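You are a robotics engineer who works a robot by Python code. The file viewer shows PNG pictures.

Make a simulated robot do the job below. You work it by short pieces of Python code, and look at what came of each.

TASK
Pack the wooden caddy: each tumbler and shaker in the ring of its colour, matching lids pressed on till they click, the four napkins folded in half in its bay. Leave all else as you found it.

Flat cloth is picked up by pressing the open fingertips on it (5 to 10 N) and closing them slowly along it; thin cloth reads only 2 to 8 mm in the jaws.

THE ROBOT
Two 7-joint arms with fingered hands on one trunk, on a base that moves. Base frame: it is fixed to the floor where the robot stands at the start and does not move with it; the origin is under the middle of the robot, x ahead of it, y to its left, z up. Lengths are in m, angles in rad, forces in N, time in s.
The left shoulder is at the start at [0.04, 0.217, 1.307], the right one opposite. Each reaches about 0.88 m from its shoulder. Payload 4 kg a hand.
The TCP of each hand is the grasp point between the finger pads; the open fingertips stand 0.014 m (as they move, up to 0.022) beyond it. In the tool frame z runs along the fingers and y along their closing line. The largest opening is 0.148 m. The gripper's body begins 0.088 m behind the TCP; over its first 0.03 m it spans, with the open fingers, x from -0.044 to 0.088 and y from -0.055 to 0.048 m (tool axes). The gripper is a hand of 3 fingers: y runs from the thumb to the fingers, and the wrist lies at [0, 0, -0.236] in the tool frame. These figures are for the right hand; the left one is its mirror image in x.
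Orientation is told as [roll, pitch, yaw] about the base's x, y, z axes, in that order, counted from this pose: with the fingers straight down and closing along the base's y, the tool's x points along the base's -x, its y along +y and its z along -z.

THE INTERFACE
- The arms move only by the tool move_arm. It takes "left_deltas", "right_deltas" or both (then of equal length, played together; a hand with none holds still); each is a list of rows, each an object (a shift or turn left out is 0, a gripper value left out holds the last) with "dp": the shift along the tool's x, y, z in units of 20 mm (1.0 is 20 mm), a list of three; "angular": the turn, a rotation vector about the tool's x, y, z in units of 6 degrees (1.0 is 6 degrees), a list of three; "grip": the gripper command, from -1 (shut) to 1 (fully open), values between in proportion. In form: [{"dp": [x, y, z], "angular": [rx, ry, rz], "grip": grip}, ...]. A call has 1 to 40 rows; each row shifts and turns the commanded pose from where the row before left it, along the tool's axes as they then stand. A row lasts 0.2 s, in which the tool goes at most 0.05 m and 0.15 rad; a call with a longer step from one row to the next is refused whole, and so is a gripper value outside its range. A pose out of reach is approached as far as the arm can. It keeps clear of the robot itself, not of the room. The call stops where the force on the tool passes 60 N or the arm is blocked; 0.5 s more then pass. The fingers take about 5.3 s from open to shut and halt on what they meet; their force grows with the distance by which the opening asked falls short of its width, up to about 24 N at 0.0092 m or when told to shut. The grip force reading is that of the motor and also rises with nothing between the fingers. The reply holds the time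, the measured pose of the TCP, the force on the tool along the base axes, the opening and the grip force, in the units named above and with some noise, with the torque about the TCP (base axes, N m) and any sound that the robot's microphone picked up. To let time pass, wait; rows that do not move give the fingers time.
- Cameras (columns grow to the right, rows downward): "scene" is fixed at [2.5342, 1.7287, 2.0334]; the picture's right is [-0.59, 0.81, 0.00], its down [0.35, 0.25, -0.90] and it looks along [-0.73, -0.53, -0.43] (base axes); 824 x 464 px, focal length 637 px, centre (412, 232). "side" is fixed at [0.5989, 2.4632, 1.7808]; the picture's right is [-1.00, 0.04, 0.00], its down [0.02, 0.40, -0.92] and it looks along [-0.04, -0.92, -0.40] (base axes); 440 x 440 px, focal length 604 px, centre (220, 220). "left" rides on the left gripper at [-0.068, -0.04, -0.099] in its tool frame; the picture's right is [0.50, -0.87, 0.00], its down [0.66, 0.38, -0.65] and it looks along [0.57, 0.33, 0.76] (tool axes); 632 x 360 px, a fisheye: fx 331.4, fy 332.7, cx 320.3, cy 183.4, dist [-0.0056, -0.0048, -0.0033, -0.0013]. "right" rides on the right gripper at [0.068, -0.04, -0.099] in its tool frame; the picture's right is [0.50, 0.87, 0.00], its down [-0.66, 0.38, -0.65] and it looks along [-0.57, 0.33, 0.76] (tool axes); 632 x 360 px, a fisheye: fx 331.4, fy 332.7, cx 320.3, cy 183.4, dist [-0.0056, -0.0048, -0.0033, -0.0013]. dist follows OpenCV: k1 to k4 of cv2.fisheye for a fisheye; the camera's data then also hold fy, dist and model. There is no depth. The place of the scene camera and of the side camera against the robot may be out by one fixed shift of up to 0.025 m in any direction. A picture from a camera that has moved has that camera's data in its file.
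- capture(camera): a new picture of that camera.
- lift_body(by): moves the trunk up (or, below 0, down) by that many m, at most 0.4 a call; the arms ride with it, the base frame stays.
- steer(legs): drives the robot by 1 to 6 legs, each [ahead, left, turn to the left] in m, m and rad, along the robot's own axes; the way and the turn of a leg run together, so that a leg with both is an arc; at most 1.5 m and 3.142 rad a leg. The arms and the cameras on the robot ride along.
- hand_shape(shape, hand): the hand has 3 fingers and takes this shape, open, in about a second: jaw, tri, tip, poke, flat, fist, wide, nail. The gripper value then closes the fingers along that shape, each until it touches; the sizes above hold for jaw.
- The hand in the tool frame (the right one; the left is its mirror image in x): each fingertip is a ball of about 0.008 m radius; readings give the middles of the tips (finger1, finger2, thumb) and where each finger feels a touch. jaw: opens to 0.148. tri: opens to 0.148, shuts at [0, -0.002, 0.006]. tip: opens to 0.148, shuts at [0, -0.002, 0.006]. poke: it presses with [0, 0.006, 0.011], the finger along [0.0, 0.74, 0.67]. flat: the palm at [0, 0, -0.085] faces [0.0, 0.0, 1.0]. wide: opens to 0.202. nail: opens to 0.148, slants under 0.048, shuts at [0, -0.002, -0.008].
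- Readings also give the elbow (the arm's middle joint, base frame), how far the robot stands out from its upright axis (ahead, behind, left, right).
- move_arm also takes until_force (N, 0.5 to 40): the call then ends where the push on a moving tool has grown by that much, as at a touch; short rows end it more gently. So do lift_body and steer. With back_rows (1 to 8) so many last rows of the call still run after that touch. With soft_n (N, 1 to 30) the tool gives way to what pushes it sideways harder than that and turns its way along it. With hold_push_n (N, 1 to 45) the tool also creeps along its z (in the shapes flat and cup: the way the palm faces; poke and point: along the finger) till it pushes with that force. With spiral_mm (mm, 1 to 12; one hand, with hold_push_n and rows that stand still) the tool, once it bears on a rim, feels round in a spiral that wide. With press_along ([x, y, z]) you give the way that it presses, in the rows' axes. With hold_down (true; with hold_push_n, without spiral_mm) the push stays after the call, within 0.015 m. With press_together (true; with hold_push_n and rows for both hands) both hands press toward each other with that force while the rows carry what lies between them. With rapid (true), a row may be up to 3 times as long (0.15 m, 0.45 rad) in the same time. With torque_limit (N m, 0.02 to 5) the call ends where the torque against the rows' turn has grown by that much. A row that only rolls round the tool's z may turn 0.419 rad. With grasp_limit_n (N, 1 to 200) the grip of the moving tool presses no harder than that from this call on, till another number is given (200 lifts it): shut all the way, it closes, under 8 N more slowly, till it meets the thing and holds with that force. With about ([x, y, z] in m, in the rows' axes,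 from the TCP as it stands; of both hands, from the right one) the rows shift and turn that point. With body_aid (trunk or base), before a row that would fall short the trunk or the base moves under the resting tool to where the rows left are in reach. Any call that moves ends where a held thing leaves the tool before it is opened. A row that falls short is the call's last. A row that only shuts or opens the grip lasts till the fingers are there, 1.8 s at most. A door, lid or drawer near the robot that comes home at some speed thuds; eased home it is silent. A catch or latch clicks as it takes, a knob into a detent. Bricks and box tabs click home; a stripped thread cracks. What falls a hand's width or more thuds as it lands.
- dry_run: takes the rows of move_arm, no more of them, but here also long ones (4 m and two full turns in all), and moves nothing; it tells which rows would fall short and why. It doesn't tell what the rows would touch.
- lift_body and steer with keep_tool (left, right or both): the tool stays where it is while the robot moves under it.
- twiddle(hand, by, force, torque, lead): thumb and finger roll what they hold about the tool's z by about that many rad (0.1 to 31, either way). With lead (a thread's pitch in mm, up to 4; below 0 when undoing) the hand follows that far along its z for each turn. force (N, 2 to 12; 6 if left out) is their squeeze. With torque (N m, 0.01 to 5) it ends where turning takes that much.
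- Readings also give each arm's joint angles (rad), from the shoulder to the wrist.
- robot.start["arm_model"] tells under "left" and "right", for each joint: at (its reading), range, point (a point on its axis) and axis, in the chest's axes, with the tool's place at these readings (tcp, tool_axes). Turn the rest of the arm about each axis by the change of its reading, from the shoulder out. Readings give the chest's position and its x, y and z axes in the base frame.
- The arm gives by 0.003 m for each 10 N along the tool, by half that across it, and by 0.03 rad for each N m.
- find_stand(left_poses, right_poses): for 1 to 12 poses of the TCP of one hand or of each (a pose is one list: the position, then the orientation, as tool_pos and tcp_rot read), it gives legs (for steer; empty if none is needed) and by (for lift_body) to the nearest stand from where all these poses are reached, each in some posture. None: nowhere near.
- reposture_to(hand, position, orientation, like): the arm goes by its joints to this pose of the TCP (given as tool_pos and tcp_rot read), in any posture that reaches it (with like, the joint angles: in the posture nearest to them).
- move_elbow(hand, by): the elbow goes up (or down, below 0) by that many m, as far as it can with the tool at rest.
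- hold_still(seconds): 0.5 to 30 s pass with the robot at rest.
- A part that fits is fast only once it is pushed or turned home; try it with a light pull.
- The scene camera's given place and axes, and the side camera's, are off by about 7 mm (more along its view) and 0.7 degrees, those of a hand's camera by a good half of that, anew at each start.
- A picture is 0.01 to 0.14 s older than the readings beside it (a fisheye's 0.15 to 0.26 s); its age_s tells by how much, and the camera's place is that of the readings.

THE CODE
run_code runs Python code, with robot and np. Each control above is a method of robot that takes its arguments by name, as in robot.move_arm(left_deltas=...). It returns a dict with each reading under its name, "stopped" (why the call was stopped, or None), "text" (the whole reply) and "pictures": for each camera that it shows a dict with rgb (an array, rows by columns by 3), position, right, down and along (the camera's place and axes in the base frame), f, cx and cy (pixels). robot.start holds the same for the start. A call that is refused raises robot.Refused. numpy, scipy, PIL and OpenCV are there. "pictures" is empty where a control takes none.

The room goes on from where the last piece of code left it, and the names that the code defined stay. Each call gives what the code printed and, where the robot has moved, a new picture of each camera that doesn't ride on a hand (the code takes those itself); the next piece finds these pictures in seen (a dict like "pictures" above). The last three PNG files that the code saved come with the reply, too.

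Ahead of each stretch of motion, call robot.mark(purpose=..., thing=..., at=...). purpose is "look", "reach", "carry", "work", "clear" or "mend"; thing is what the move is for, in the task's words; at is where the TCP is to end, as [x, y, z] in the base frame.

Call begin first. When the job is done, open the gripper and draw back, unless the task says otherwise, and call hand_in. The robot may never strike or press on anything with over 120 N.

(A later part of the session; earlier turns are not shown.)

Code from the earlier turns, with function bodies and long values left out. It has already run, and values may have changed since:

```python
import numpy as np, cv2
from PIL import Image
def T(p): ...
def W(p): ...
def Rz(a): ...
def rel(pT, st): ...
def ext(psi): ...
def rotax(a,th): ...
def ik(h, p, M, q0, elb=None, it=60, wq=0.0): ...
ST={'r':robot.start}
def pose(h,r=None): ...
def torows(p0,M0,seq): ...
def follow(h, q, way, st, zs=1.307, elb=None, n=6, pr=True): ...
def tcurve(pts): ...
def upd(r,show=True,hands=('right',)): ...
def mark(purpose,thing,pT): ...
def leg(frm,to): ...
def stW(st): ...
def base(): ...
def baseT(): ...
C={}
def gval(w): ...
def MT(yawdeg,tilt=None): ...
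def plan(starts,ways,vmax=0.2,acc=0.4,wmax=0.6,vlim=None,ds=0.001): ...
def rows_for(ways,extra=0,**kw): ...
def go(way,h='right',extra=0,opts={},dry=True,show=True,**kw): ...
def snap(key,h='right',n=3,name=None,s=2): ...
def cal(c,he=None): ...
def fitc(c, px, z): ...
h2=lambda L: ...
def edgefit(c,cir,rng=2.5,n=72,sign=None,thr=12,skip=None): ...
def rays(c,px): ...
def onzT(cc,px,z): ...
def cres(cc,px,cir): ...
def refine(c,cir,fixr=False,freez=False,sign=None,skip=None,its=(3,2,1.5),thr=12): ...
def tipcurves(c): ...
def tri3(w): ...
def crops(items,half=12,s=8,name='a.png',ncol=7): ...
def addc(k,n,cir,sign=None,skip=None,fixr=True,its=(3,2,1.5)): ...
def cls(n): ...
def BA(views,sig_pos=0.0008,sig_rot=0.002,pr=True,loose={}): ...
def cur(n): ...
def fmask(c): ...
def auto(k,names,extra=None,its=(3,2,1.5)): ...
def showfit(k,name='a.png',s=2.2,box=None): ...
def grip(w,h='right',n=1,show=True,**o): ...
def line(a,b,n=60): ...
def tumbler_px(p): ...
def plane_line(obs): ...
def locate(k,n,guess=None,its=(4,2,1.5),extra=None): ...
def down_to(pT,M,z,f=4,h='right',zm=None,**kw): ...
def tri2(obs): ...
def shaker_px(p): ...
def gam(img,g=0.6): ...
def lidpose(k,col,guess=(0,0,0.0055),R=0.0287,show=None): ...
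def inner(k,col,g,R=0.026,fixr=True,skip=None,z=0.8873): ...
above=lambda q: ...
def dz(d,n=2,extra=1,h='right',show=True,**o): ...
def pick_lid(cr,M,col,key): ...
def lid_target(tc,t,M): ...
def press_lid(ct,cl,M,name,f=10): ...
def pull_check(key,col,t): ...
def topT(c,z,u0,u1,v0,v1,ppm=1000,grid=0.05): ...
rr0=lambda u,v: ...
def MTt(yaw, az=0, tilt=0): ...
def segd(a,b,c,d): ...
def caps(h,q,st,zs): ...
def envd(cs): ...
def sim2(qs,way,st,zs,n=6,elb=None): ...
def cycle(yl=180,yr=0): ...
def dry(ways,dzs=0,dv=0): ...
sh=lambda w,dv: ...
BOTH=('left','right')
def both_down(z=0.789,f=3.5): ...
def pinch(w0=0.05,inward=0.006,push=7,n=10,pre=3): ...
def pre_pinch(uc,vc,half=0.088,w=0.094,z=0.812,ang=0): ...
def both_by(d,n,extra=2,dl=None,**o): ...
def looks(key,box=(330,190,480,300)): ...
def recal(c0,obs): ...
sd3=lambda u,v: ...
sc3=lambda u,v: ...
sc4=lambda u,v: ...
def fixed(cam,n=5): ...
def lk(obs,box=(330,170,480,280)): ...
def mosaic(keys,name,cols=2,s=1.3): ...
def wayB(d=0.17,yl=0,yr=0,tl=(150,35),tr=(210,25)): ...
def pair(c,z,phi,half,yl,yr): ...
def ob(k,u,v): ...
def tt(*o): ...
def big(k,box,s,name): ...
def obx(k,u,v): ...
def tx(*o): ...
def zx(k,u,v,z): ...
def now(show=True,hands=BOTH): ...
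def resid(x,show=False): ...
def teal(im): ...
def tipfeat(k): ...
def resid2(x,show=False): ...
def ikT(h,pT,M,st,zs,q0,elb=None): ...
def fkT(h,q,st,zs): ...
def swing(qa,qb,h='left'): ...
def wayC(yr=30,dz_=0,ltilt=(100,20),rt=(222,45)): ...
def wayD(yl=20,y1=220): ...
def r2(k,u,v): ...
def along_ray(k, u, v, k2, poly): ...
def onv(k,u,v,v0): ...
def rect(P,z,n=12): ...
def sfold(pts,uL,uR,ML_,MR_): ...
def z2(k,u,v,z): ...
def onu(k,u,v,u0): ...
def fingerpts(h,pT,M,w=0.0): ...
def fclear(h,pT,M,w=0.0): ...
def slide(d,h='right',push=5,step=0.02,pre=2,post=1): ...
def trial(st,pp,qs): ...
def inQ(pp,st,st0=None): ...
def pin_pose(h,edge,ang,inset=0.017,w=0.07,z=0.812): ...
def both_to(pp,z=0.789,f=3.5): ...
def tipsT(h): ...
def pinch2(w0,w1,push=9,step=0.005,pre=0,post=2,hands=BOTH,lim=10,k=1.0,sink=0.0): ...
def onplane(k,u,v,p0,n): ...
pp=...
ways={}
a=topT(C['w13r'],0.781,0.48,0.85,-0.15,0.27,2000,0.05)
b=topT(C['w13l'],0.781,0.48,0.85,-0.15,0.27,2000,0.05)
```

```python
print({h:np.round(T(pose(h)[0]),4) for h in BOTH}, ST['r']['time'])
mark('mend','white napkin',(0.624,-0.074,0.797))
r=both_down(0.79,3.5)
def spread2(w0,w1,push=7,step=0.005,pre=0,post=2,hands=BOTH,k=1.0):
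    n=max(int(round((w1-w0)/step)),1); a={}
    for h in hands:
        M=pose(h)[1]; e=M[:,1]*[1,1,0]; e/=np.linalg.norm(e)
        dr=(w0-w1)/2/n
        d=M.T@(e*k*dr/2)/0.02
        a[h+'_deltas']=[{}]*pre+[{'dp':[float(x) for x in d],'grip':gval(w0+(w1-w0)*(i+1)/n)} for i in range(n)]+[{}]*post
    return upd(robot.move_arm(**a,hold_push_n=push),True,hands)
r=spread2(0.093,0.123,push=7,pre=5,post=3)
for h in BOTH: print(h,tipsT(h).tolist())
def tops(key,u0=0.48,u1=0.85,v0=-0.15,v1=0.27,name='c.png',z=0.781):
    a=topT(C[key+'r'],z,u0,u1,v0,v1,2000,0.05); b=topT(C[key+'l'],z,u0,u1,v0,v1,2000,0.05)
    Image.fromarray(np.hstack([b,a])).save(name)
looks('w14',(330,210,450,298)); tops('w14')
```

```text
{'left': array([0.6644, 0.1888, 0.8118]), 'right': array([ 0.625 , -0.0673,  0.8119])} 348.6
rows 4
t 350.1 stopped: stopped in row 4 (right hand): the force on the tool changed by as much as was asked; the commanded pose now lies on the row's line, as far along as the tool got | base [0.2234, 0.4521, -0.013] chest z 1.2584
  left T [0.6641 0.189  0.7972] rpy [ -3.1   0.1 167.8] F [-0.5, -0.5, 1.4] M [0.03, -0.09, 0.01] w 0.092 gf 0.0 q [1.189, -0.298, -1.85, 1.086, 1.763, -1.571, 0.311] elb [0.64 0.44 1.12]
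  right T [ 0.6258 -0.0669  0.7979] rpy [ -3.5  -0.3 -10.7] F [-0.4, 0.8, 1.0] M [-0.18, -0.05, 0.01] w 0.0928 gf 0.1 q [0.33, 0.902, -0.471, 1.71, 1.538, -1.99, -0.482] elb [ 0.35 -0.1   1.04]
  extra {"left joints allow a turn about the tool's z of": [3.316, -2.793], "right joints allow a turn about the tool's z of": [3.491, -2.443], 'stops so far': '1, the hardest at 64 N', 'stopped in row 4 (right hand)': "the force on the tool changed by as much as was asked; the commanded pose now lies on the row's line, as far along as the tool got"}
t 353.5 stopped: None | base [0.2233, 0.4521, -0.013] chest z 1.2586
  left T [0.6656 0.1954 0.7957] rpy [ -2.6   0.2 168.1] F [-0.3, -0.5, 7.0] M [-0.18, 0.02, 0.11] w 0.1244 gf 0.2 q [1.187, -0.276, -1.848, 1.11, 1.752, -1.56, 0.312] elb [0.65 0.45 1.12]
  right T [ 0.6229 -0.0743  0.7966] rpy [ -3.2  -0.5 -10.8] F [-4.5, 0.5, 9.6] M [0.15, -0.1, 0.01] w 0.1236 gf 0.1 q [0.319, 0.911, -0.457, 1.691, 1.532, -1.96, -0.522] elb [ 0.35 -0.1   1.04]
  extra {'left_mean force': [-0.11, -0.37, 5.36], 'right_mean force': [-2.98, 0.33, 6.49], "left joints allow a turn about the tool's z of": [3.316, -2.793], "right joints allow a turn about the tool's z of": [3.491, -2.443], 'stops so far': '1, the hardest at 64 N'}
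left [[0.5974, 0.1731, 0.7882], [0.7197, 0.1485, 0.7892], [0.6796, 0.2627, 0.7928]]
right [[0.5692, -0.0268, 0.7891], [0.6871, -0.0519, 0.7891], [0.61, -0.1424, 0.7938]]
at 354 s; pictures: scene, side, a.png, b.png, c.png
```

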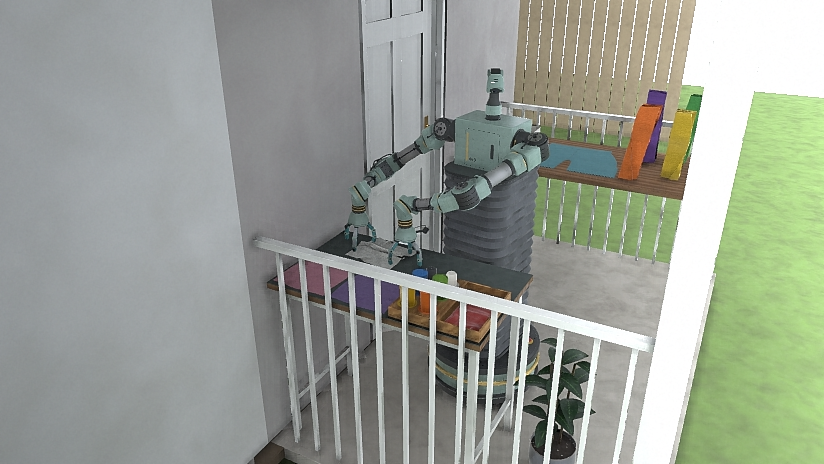

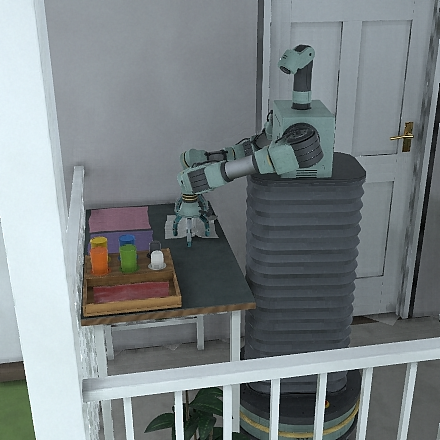

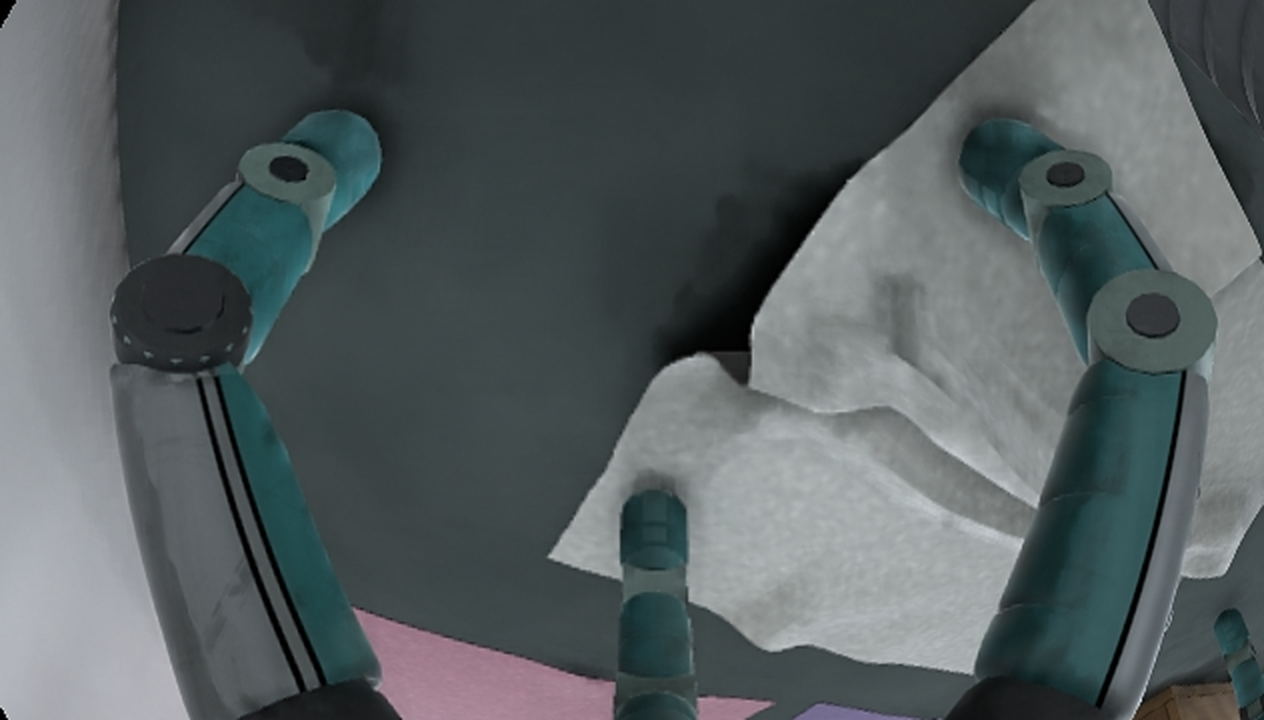

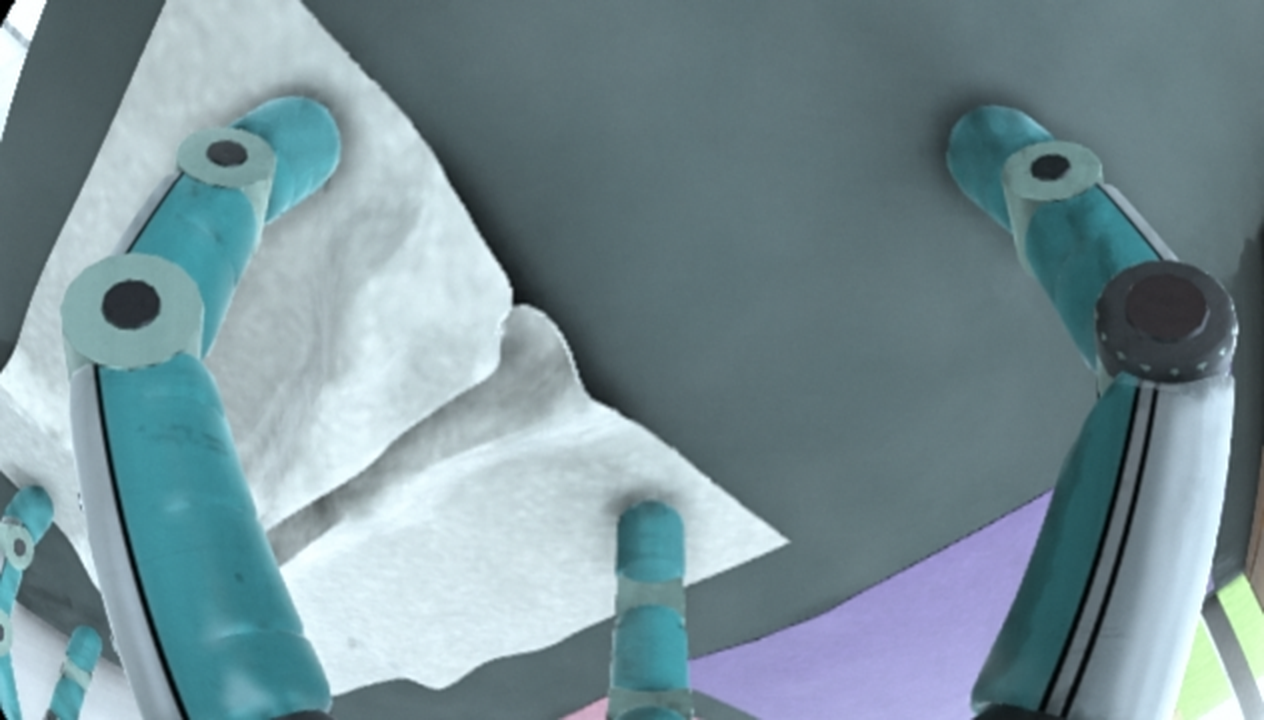

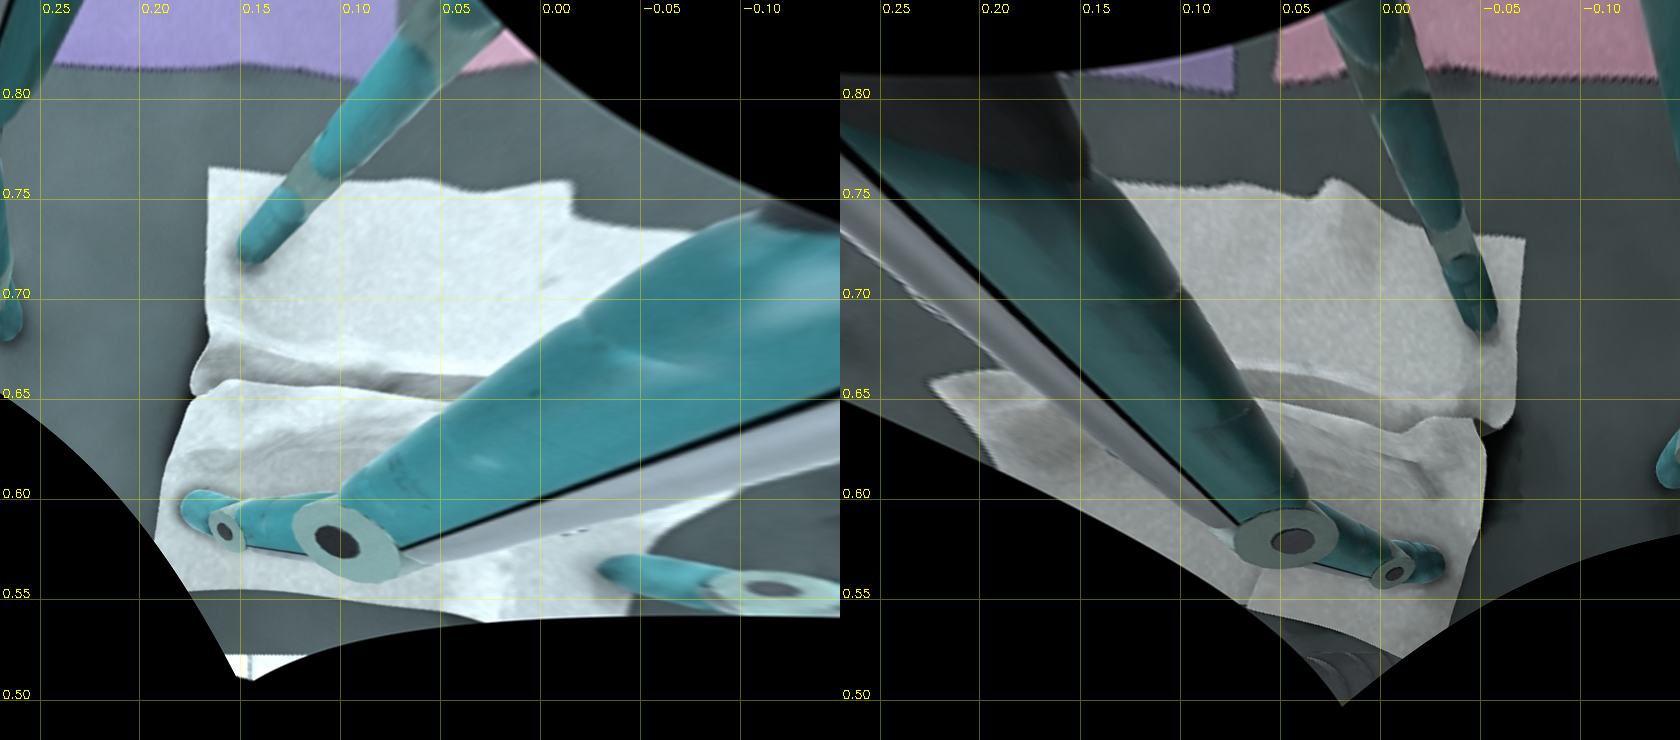

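```python
mark('mend','white napkin',(0.643,-0.082,0.798))
a={}
for h in BOTH:
    p,M=pose(h); s=1 if h=='left' else -1
    e=Rz(np.radians(-9))@[1,0,0]; f=Rz(np.radians(-9))@[0,1,0]
    rv=M.T@W(f)*np.radians(2.2)/np.radians(6)      # far finger goes down
    up=M.T@np.array([0,0,0.0036])/0.02
    d=M.T@W(e*0.021+f*s*0.005)/0.02
    a[h+'_deltas']=[{'angular':[float(x) for x in rv/2],'dp':[float(x) for x in up/2]}]*2+[{}]*3+[{'dp':[float(x) for x in d/2]}]*2+[{}]*3
r=upd(robot.move_arm(**a,hold_push_n=3.5),True,BOTH)
for h in BOTH: print(h,tipsT(h).tolist())
looks('w15',(330,210,450,298)); tops('w15')
```

```text
t 356.2 stopped: None | base [0.2234, 0.4521, -0.011] chest z 1.2585
  left T [0.6873 0.1975 0.7986] rpy [ -3.   -1.9 167.8] F [-1.5, -0.6, 1.5] M [-0.02, -0.17, -0.05] w 0.1232 gf 0.1 q [1.185, -0.284, -1.81, 0.995, 1.806, -1.588, 0.195] elb [0.65 0.45 1.12]
  right T [ 0.6437 -0.0816  0.7986] rpy [ -3.5   1.6 -10.8] F [-2.0, 2.6, 2.9] M [-0.21, -0.21, 0.12] w 0.1232 gf 0.1 q [0.421, 0.869, -0.499, 1.58, 1.566, -2.023, -0.541] elb [ 0.37 -0.09  1.04]
  extra {'left_mean force': [-3.15, -1.6, 4.5], 'right_mean force': [-2.6, 2.46, 3.89], "left joints allow a turn about the tool's z of": [3.142, -2.967], "right joints allow a turn about the tool's z of": [3.491, -2.443], 'stops so far': '1, the hardest at 64 N'}
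left [[0.6208, 0.1767, 0.7928], [0.7424, 0.1526, 0.7884], [0.7015, 0.2648, 0.7962]]
right [[0.5899, -0.0374, 0.7923], [0.7099, -0.0592, 0.7885], [0.6308, -0.1496, 0.7961]]
at 356 s; pictures: scene, side, a.png, b.png, c.png
```

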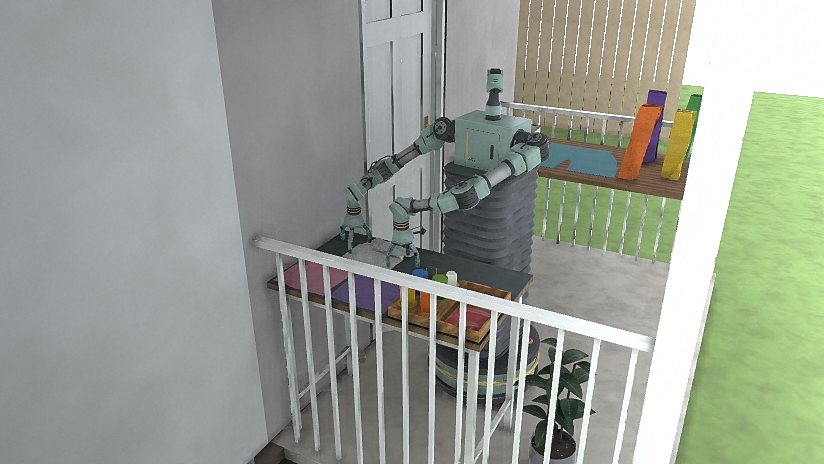

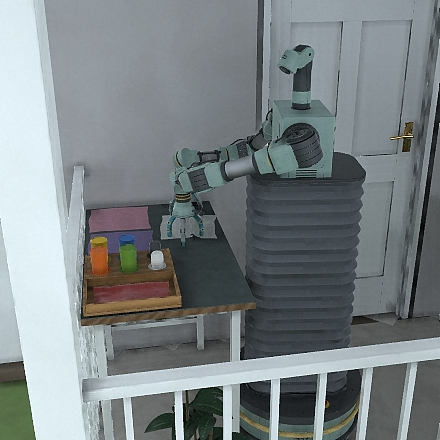

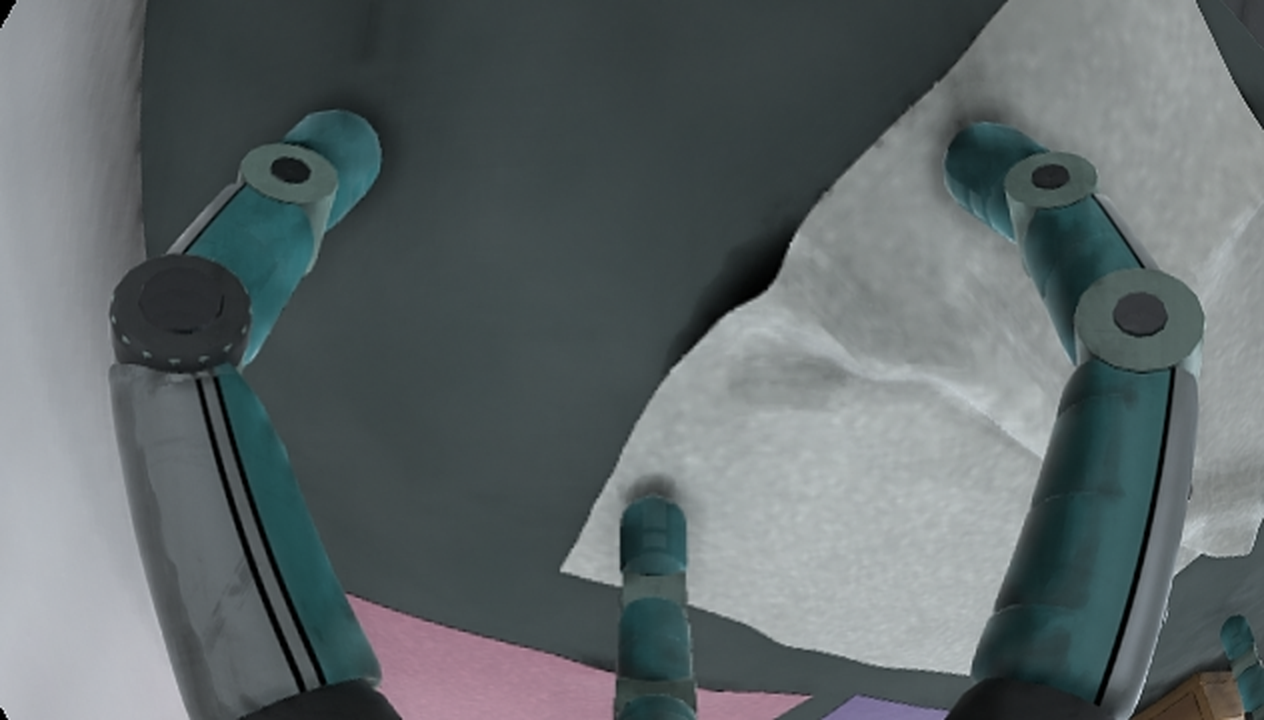

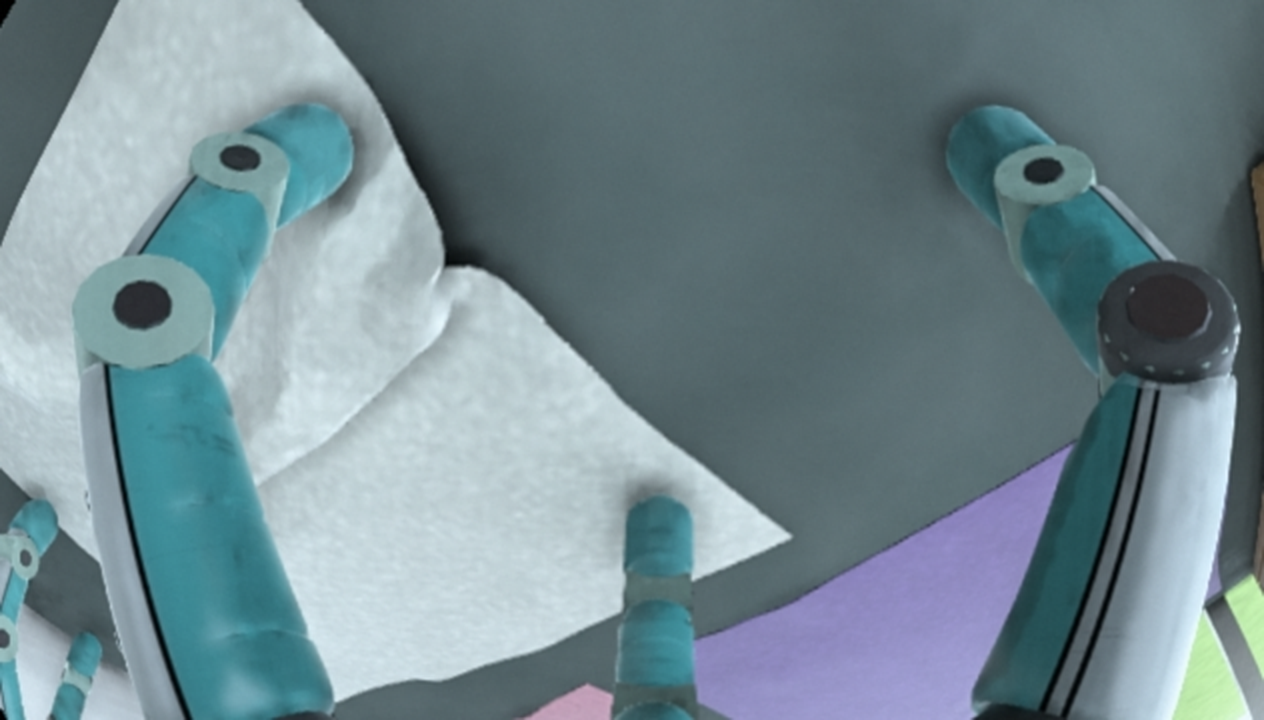

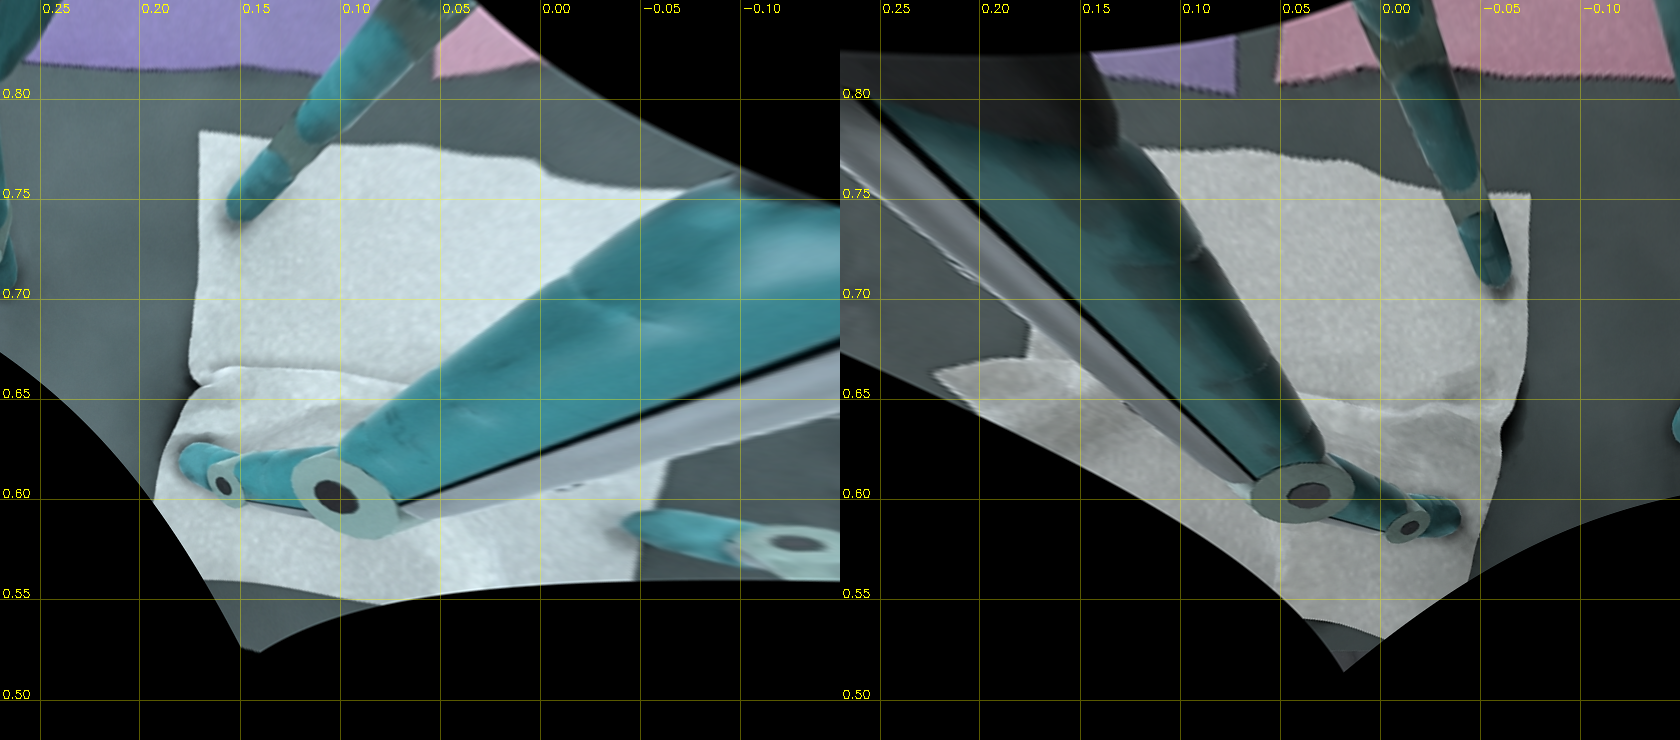

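```python
pp={'left':pin_pose('left',(0.671,0.179),-9,inset=0.017,w=0.088,z=0.806),'right':pin_pose('right',(0.638,-0.0625),-10,inset=0.017,w=0.088,z=0.806)}
print({h:np.round(pp[h][0],4) for h in pp})
mark('reach','white napkin',(*pp['right'][0][:2],0.797))
ways={}
for h in BOTH:
    p=T(pose(h)[0]); ways[h]=[(p+[0,0,0.010],None),(pp[h][0]+[0,0,0.004],pp[h][1],0.088)]
r=go(ways,vmax=0.03,extra=3)
r=both_down(0.79,3.0)
mark('work','white napkin',(0.641,-0.045,0.797))
r=pinch2(0.088,0.06,push=4.5,step=0.0056,k=1.0,sink=0.0008,pre=4,post=2)
for h in BOTH: print(h,tipsT(h).tolist())
looks('w16',(330,210,450,298)); tops('w16')
```

```text
{'left': array([0.6724, 0.1879, 0.806 ]), 'right': array([ 0.6364, -0.0714,  0.806 ])}
rows 9
t 358.4 stopped: None | base [0.2234, 0.4521, -0.013] chest z 1.2585
  left T [0.6726 0.1879 0.8094] rpy [ -3.7  -0.6 171.1] F [-0.2, 0.0, 0.1] M [-0.02, -0.05, 0.01] w 0.0884 gf 0.1 q [1.21, -0.307, -1.827, 1.049, 1.813, -1.609, 0.339] elb [0.65 0.44 1.13]
  right T [ 0.6367 -0.0721  0.8082] rpy [ -3.5   0.5 -10.2] F [0.6, 0.9, 0.0] M [-0.17, 0.08, -0.02] w 0.0888 gf 0.0 q [0.393, 0.902, -0.501, 1.672, 1.583, -2.021, -0.489] elb [ 0.36 -0.1   1.05]
  extra {'left_mean force': [0.04, 0.18, -0.03], 'right_mean force': [0.38, 0.93, 0.0], "left joints allow a turn about the tool's z of": [3.316, -2.793], "right joints allow a turn about the tool's z of": [3.491, -2.443], 'stops so far': '1, the hardest at 64 N'}
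rows 4
t 359.8 stopped: stopped in row 4 (left hand): the force on the tool changed by as much as was asked; the commanded pose now lies on the row's line, as far along as the tool got | base [0.2234, 0.4521, -0.013] chest z 1.2584
  left T [0.6734 0.188  0.7981] rpy [ -3.7  -0.5 171.1] F [0.0, -0.2, 0.8] M [0.01, -0.03, 0.01] w 0.088 gf 0.0 q [1.183, -0.312, -1.831, 1.021, 1.785, -1.592, 0.316] elb [0.64 0.44 1.12]
  right T [ 0.6373 -0.0727  0.7975] rpy [ -3.4   0.5 -10.2] F [-0.7, 1.3, 0.7] M [-0.25, -0.11, -0.01] w 0.0884 gf 0.1 q [0.384, 0.888, -0.501, 1.646, 1.55, -1.99, -0.522] elb [ 0.36 -0.09  1.04]
  extra {"left joints allow a turn about the tool's z of": [3.316, -2.793], "right joints allow a turn about the tool's z of": [3.491, -2.443], 'stops so far': '1, the hardest at 64 N', 'stopped in row 4 (left hand)': "the force on the tool changed by as much as was asked; the commanded pose now lies on the row's line, as far along as the tool got"}
t 362.7 stopped: None | base [0.2234, 0.4521, -0.013] chest z 1.2585
  left T [0.6731 0.1805 0.7969] rpy [ -3.5  -0.1 171.2] F [2.0, -0.1, 3.9] M [-0.07, -0.18, 0.05] w 0.0624 gf 0.0 q [1.175, -0.337, -1.827, 0.981, 1.777, -1.587, 0.302] elb [0.64 0.43 1.12]
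  right T [ 0.6377 -0.0667  0.7959] rpy [ -3.5   0.4 -10.2] F [-0.9, -0.4, 5.0] M [-0.15, -0.11, -0.01] w 0.0584 gf 0.1 q [0.384, 0.881, -0.511, 1.655, 1.543, -1.993, -0.504] elb [ 0.36 -0.09  1.04]
  extra {'left_mean force': [2.02, 0.15, 4.07], 'right_mean force': [-0.02, 0.75, 2.82], "left joints allow a turn about the tool's z of": [3.316, -2.793], "right joints allow a turn about the tool's z of": [3.491, -2.443], 'stops so far': '1, the hardest at 64 N'}
left [[0.6381, 0.168, 0.7901], [0.7088, 0.1562, 0.7893], [0.6789, 0.2185, 0.794]]
right [[0.6107, -0.0449, 0.7902], [0.671, -0.055, 0.7891], [0.6312, -0.1046, 0.7917]]
at 363 s; pictures: scene, side, a.png, b.png, c.png
```

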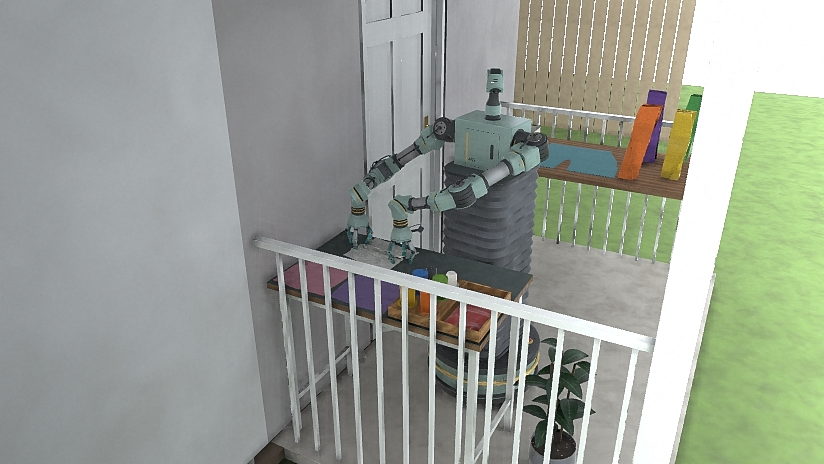

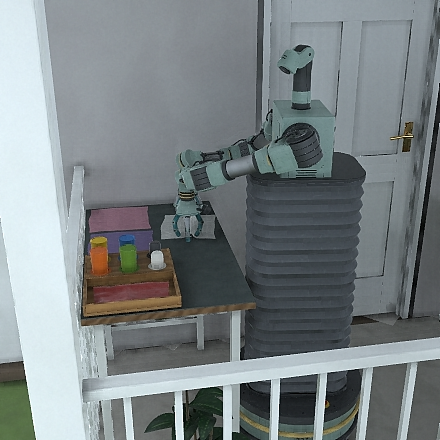

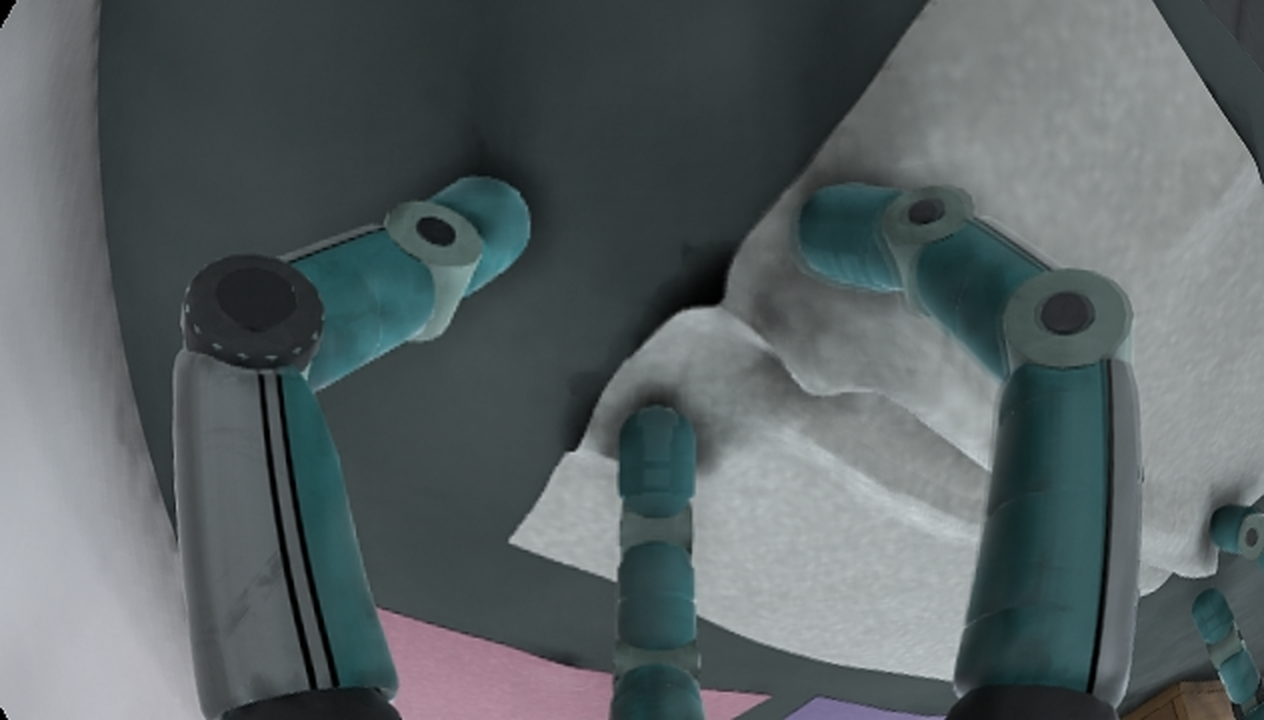

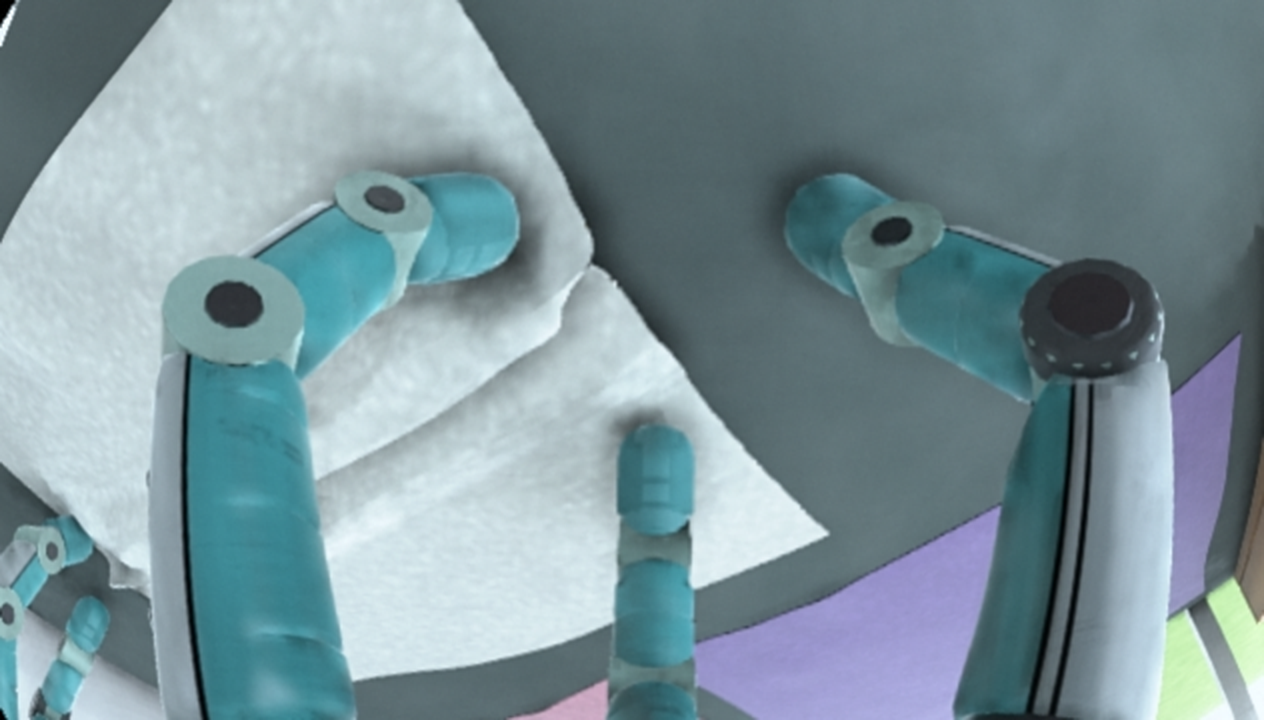

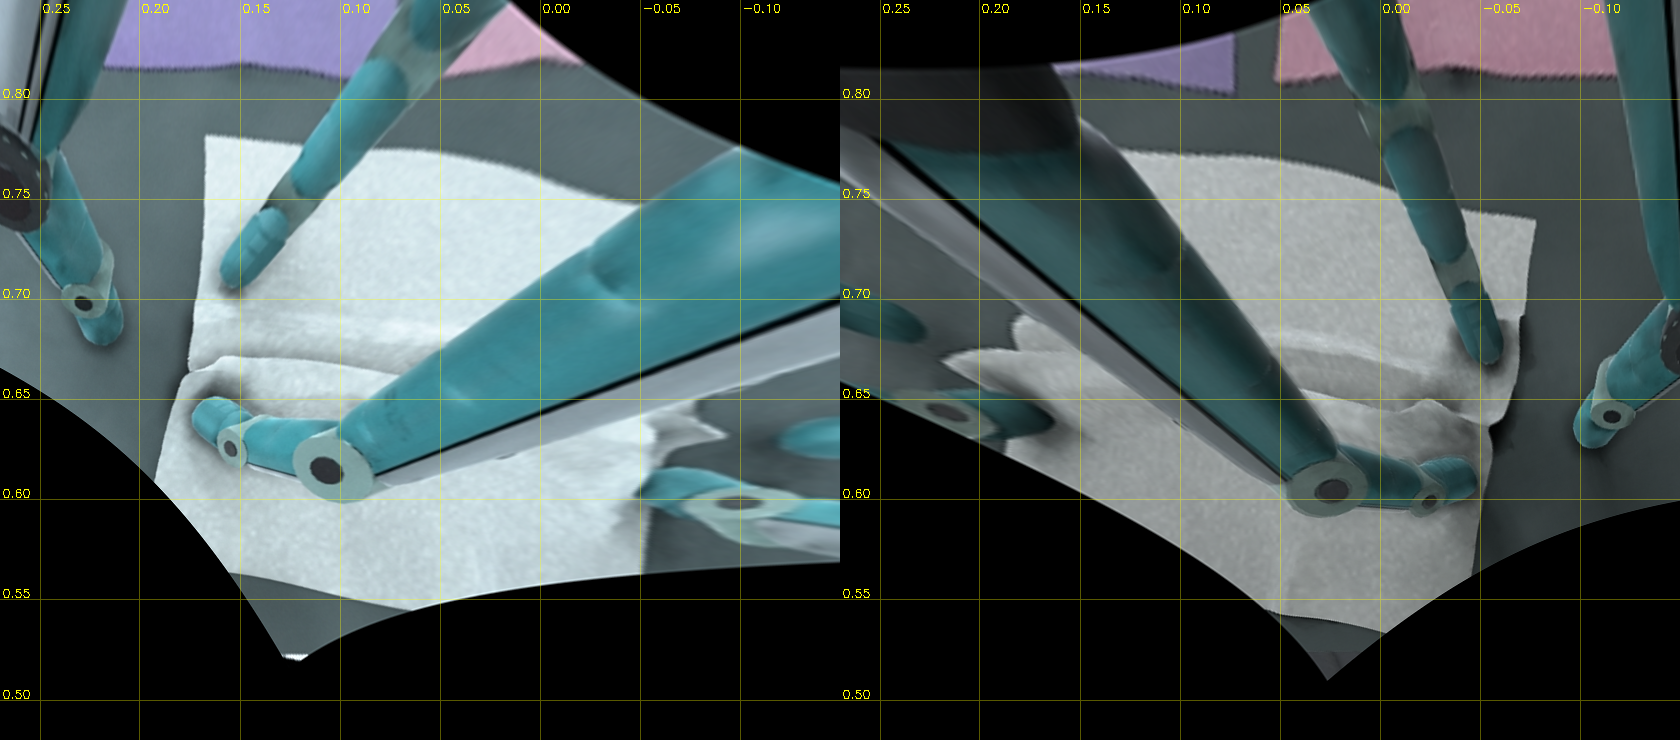

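```python
r=pinch2(0.06,0.032,push=4.5,step=0.0056,k=1.0,sink=0.0012,pre=0,post=2)
for h in BOTH: print(h,tipsT(h).tolist())
looks('w17',(330,210,450,298)); tops('w17')
```

```text
t 365.2 stopped: None | base [0.2233, 0.4521, -0.011] chest z 1.2585
  left T [0.6707 0.1737 0.7954] rpy [ -3.6  -0.4 171. ] F [-0.2, 0.3, 3.4] M [-0.08, -0.13, 0.01] w 0.0332 gf 0.2 q [1.164, -0.363, -1.824, 0.934, 1.78, -1.59, 0.281] elb [0.63 0.42 1.12]
  right T [ 0.6391 -0.0586  0.7944] rpy [ -3.7   0.5 -10.1] F [0.2, 0.5, 0.1] M [-0.1, 0.04, -0.02] w 0.0312 gf 0.0 q [0.391, 0.871, -0.527, 1.667, 1.539, -2.004, -0.478] elb [ 0.37 -0.09  1.04]
  extra {'left_mean force': [0.92, 0.26, 2.65], 'right_mean force': [-0.95, 0.63, 3.94], "left joints allow a turn about the tool's z of": [3.316, -2.793], "right joints allow a turn about the tool's z of": [3.491, -2.443], 'stops so far': '1, the hardest at 64 N'}
left [[0.6495, 0.1663, 0.79], [0.6876, 0.1601, 0.7898], [0.6756, 0.1976, 0.7911]]
right [[0.6223, -0.0458, 0.7907], [0.6535, -0.0535, 0.7908], [0.6367, -0.0748, 0.7928]]
at 366 s; pictures: scene, side, a.png, b.png, c.png
```

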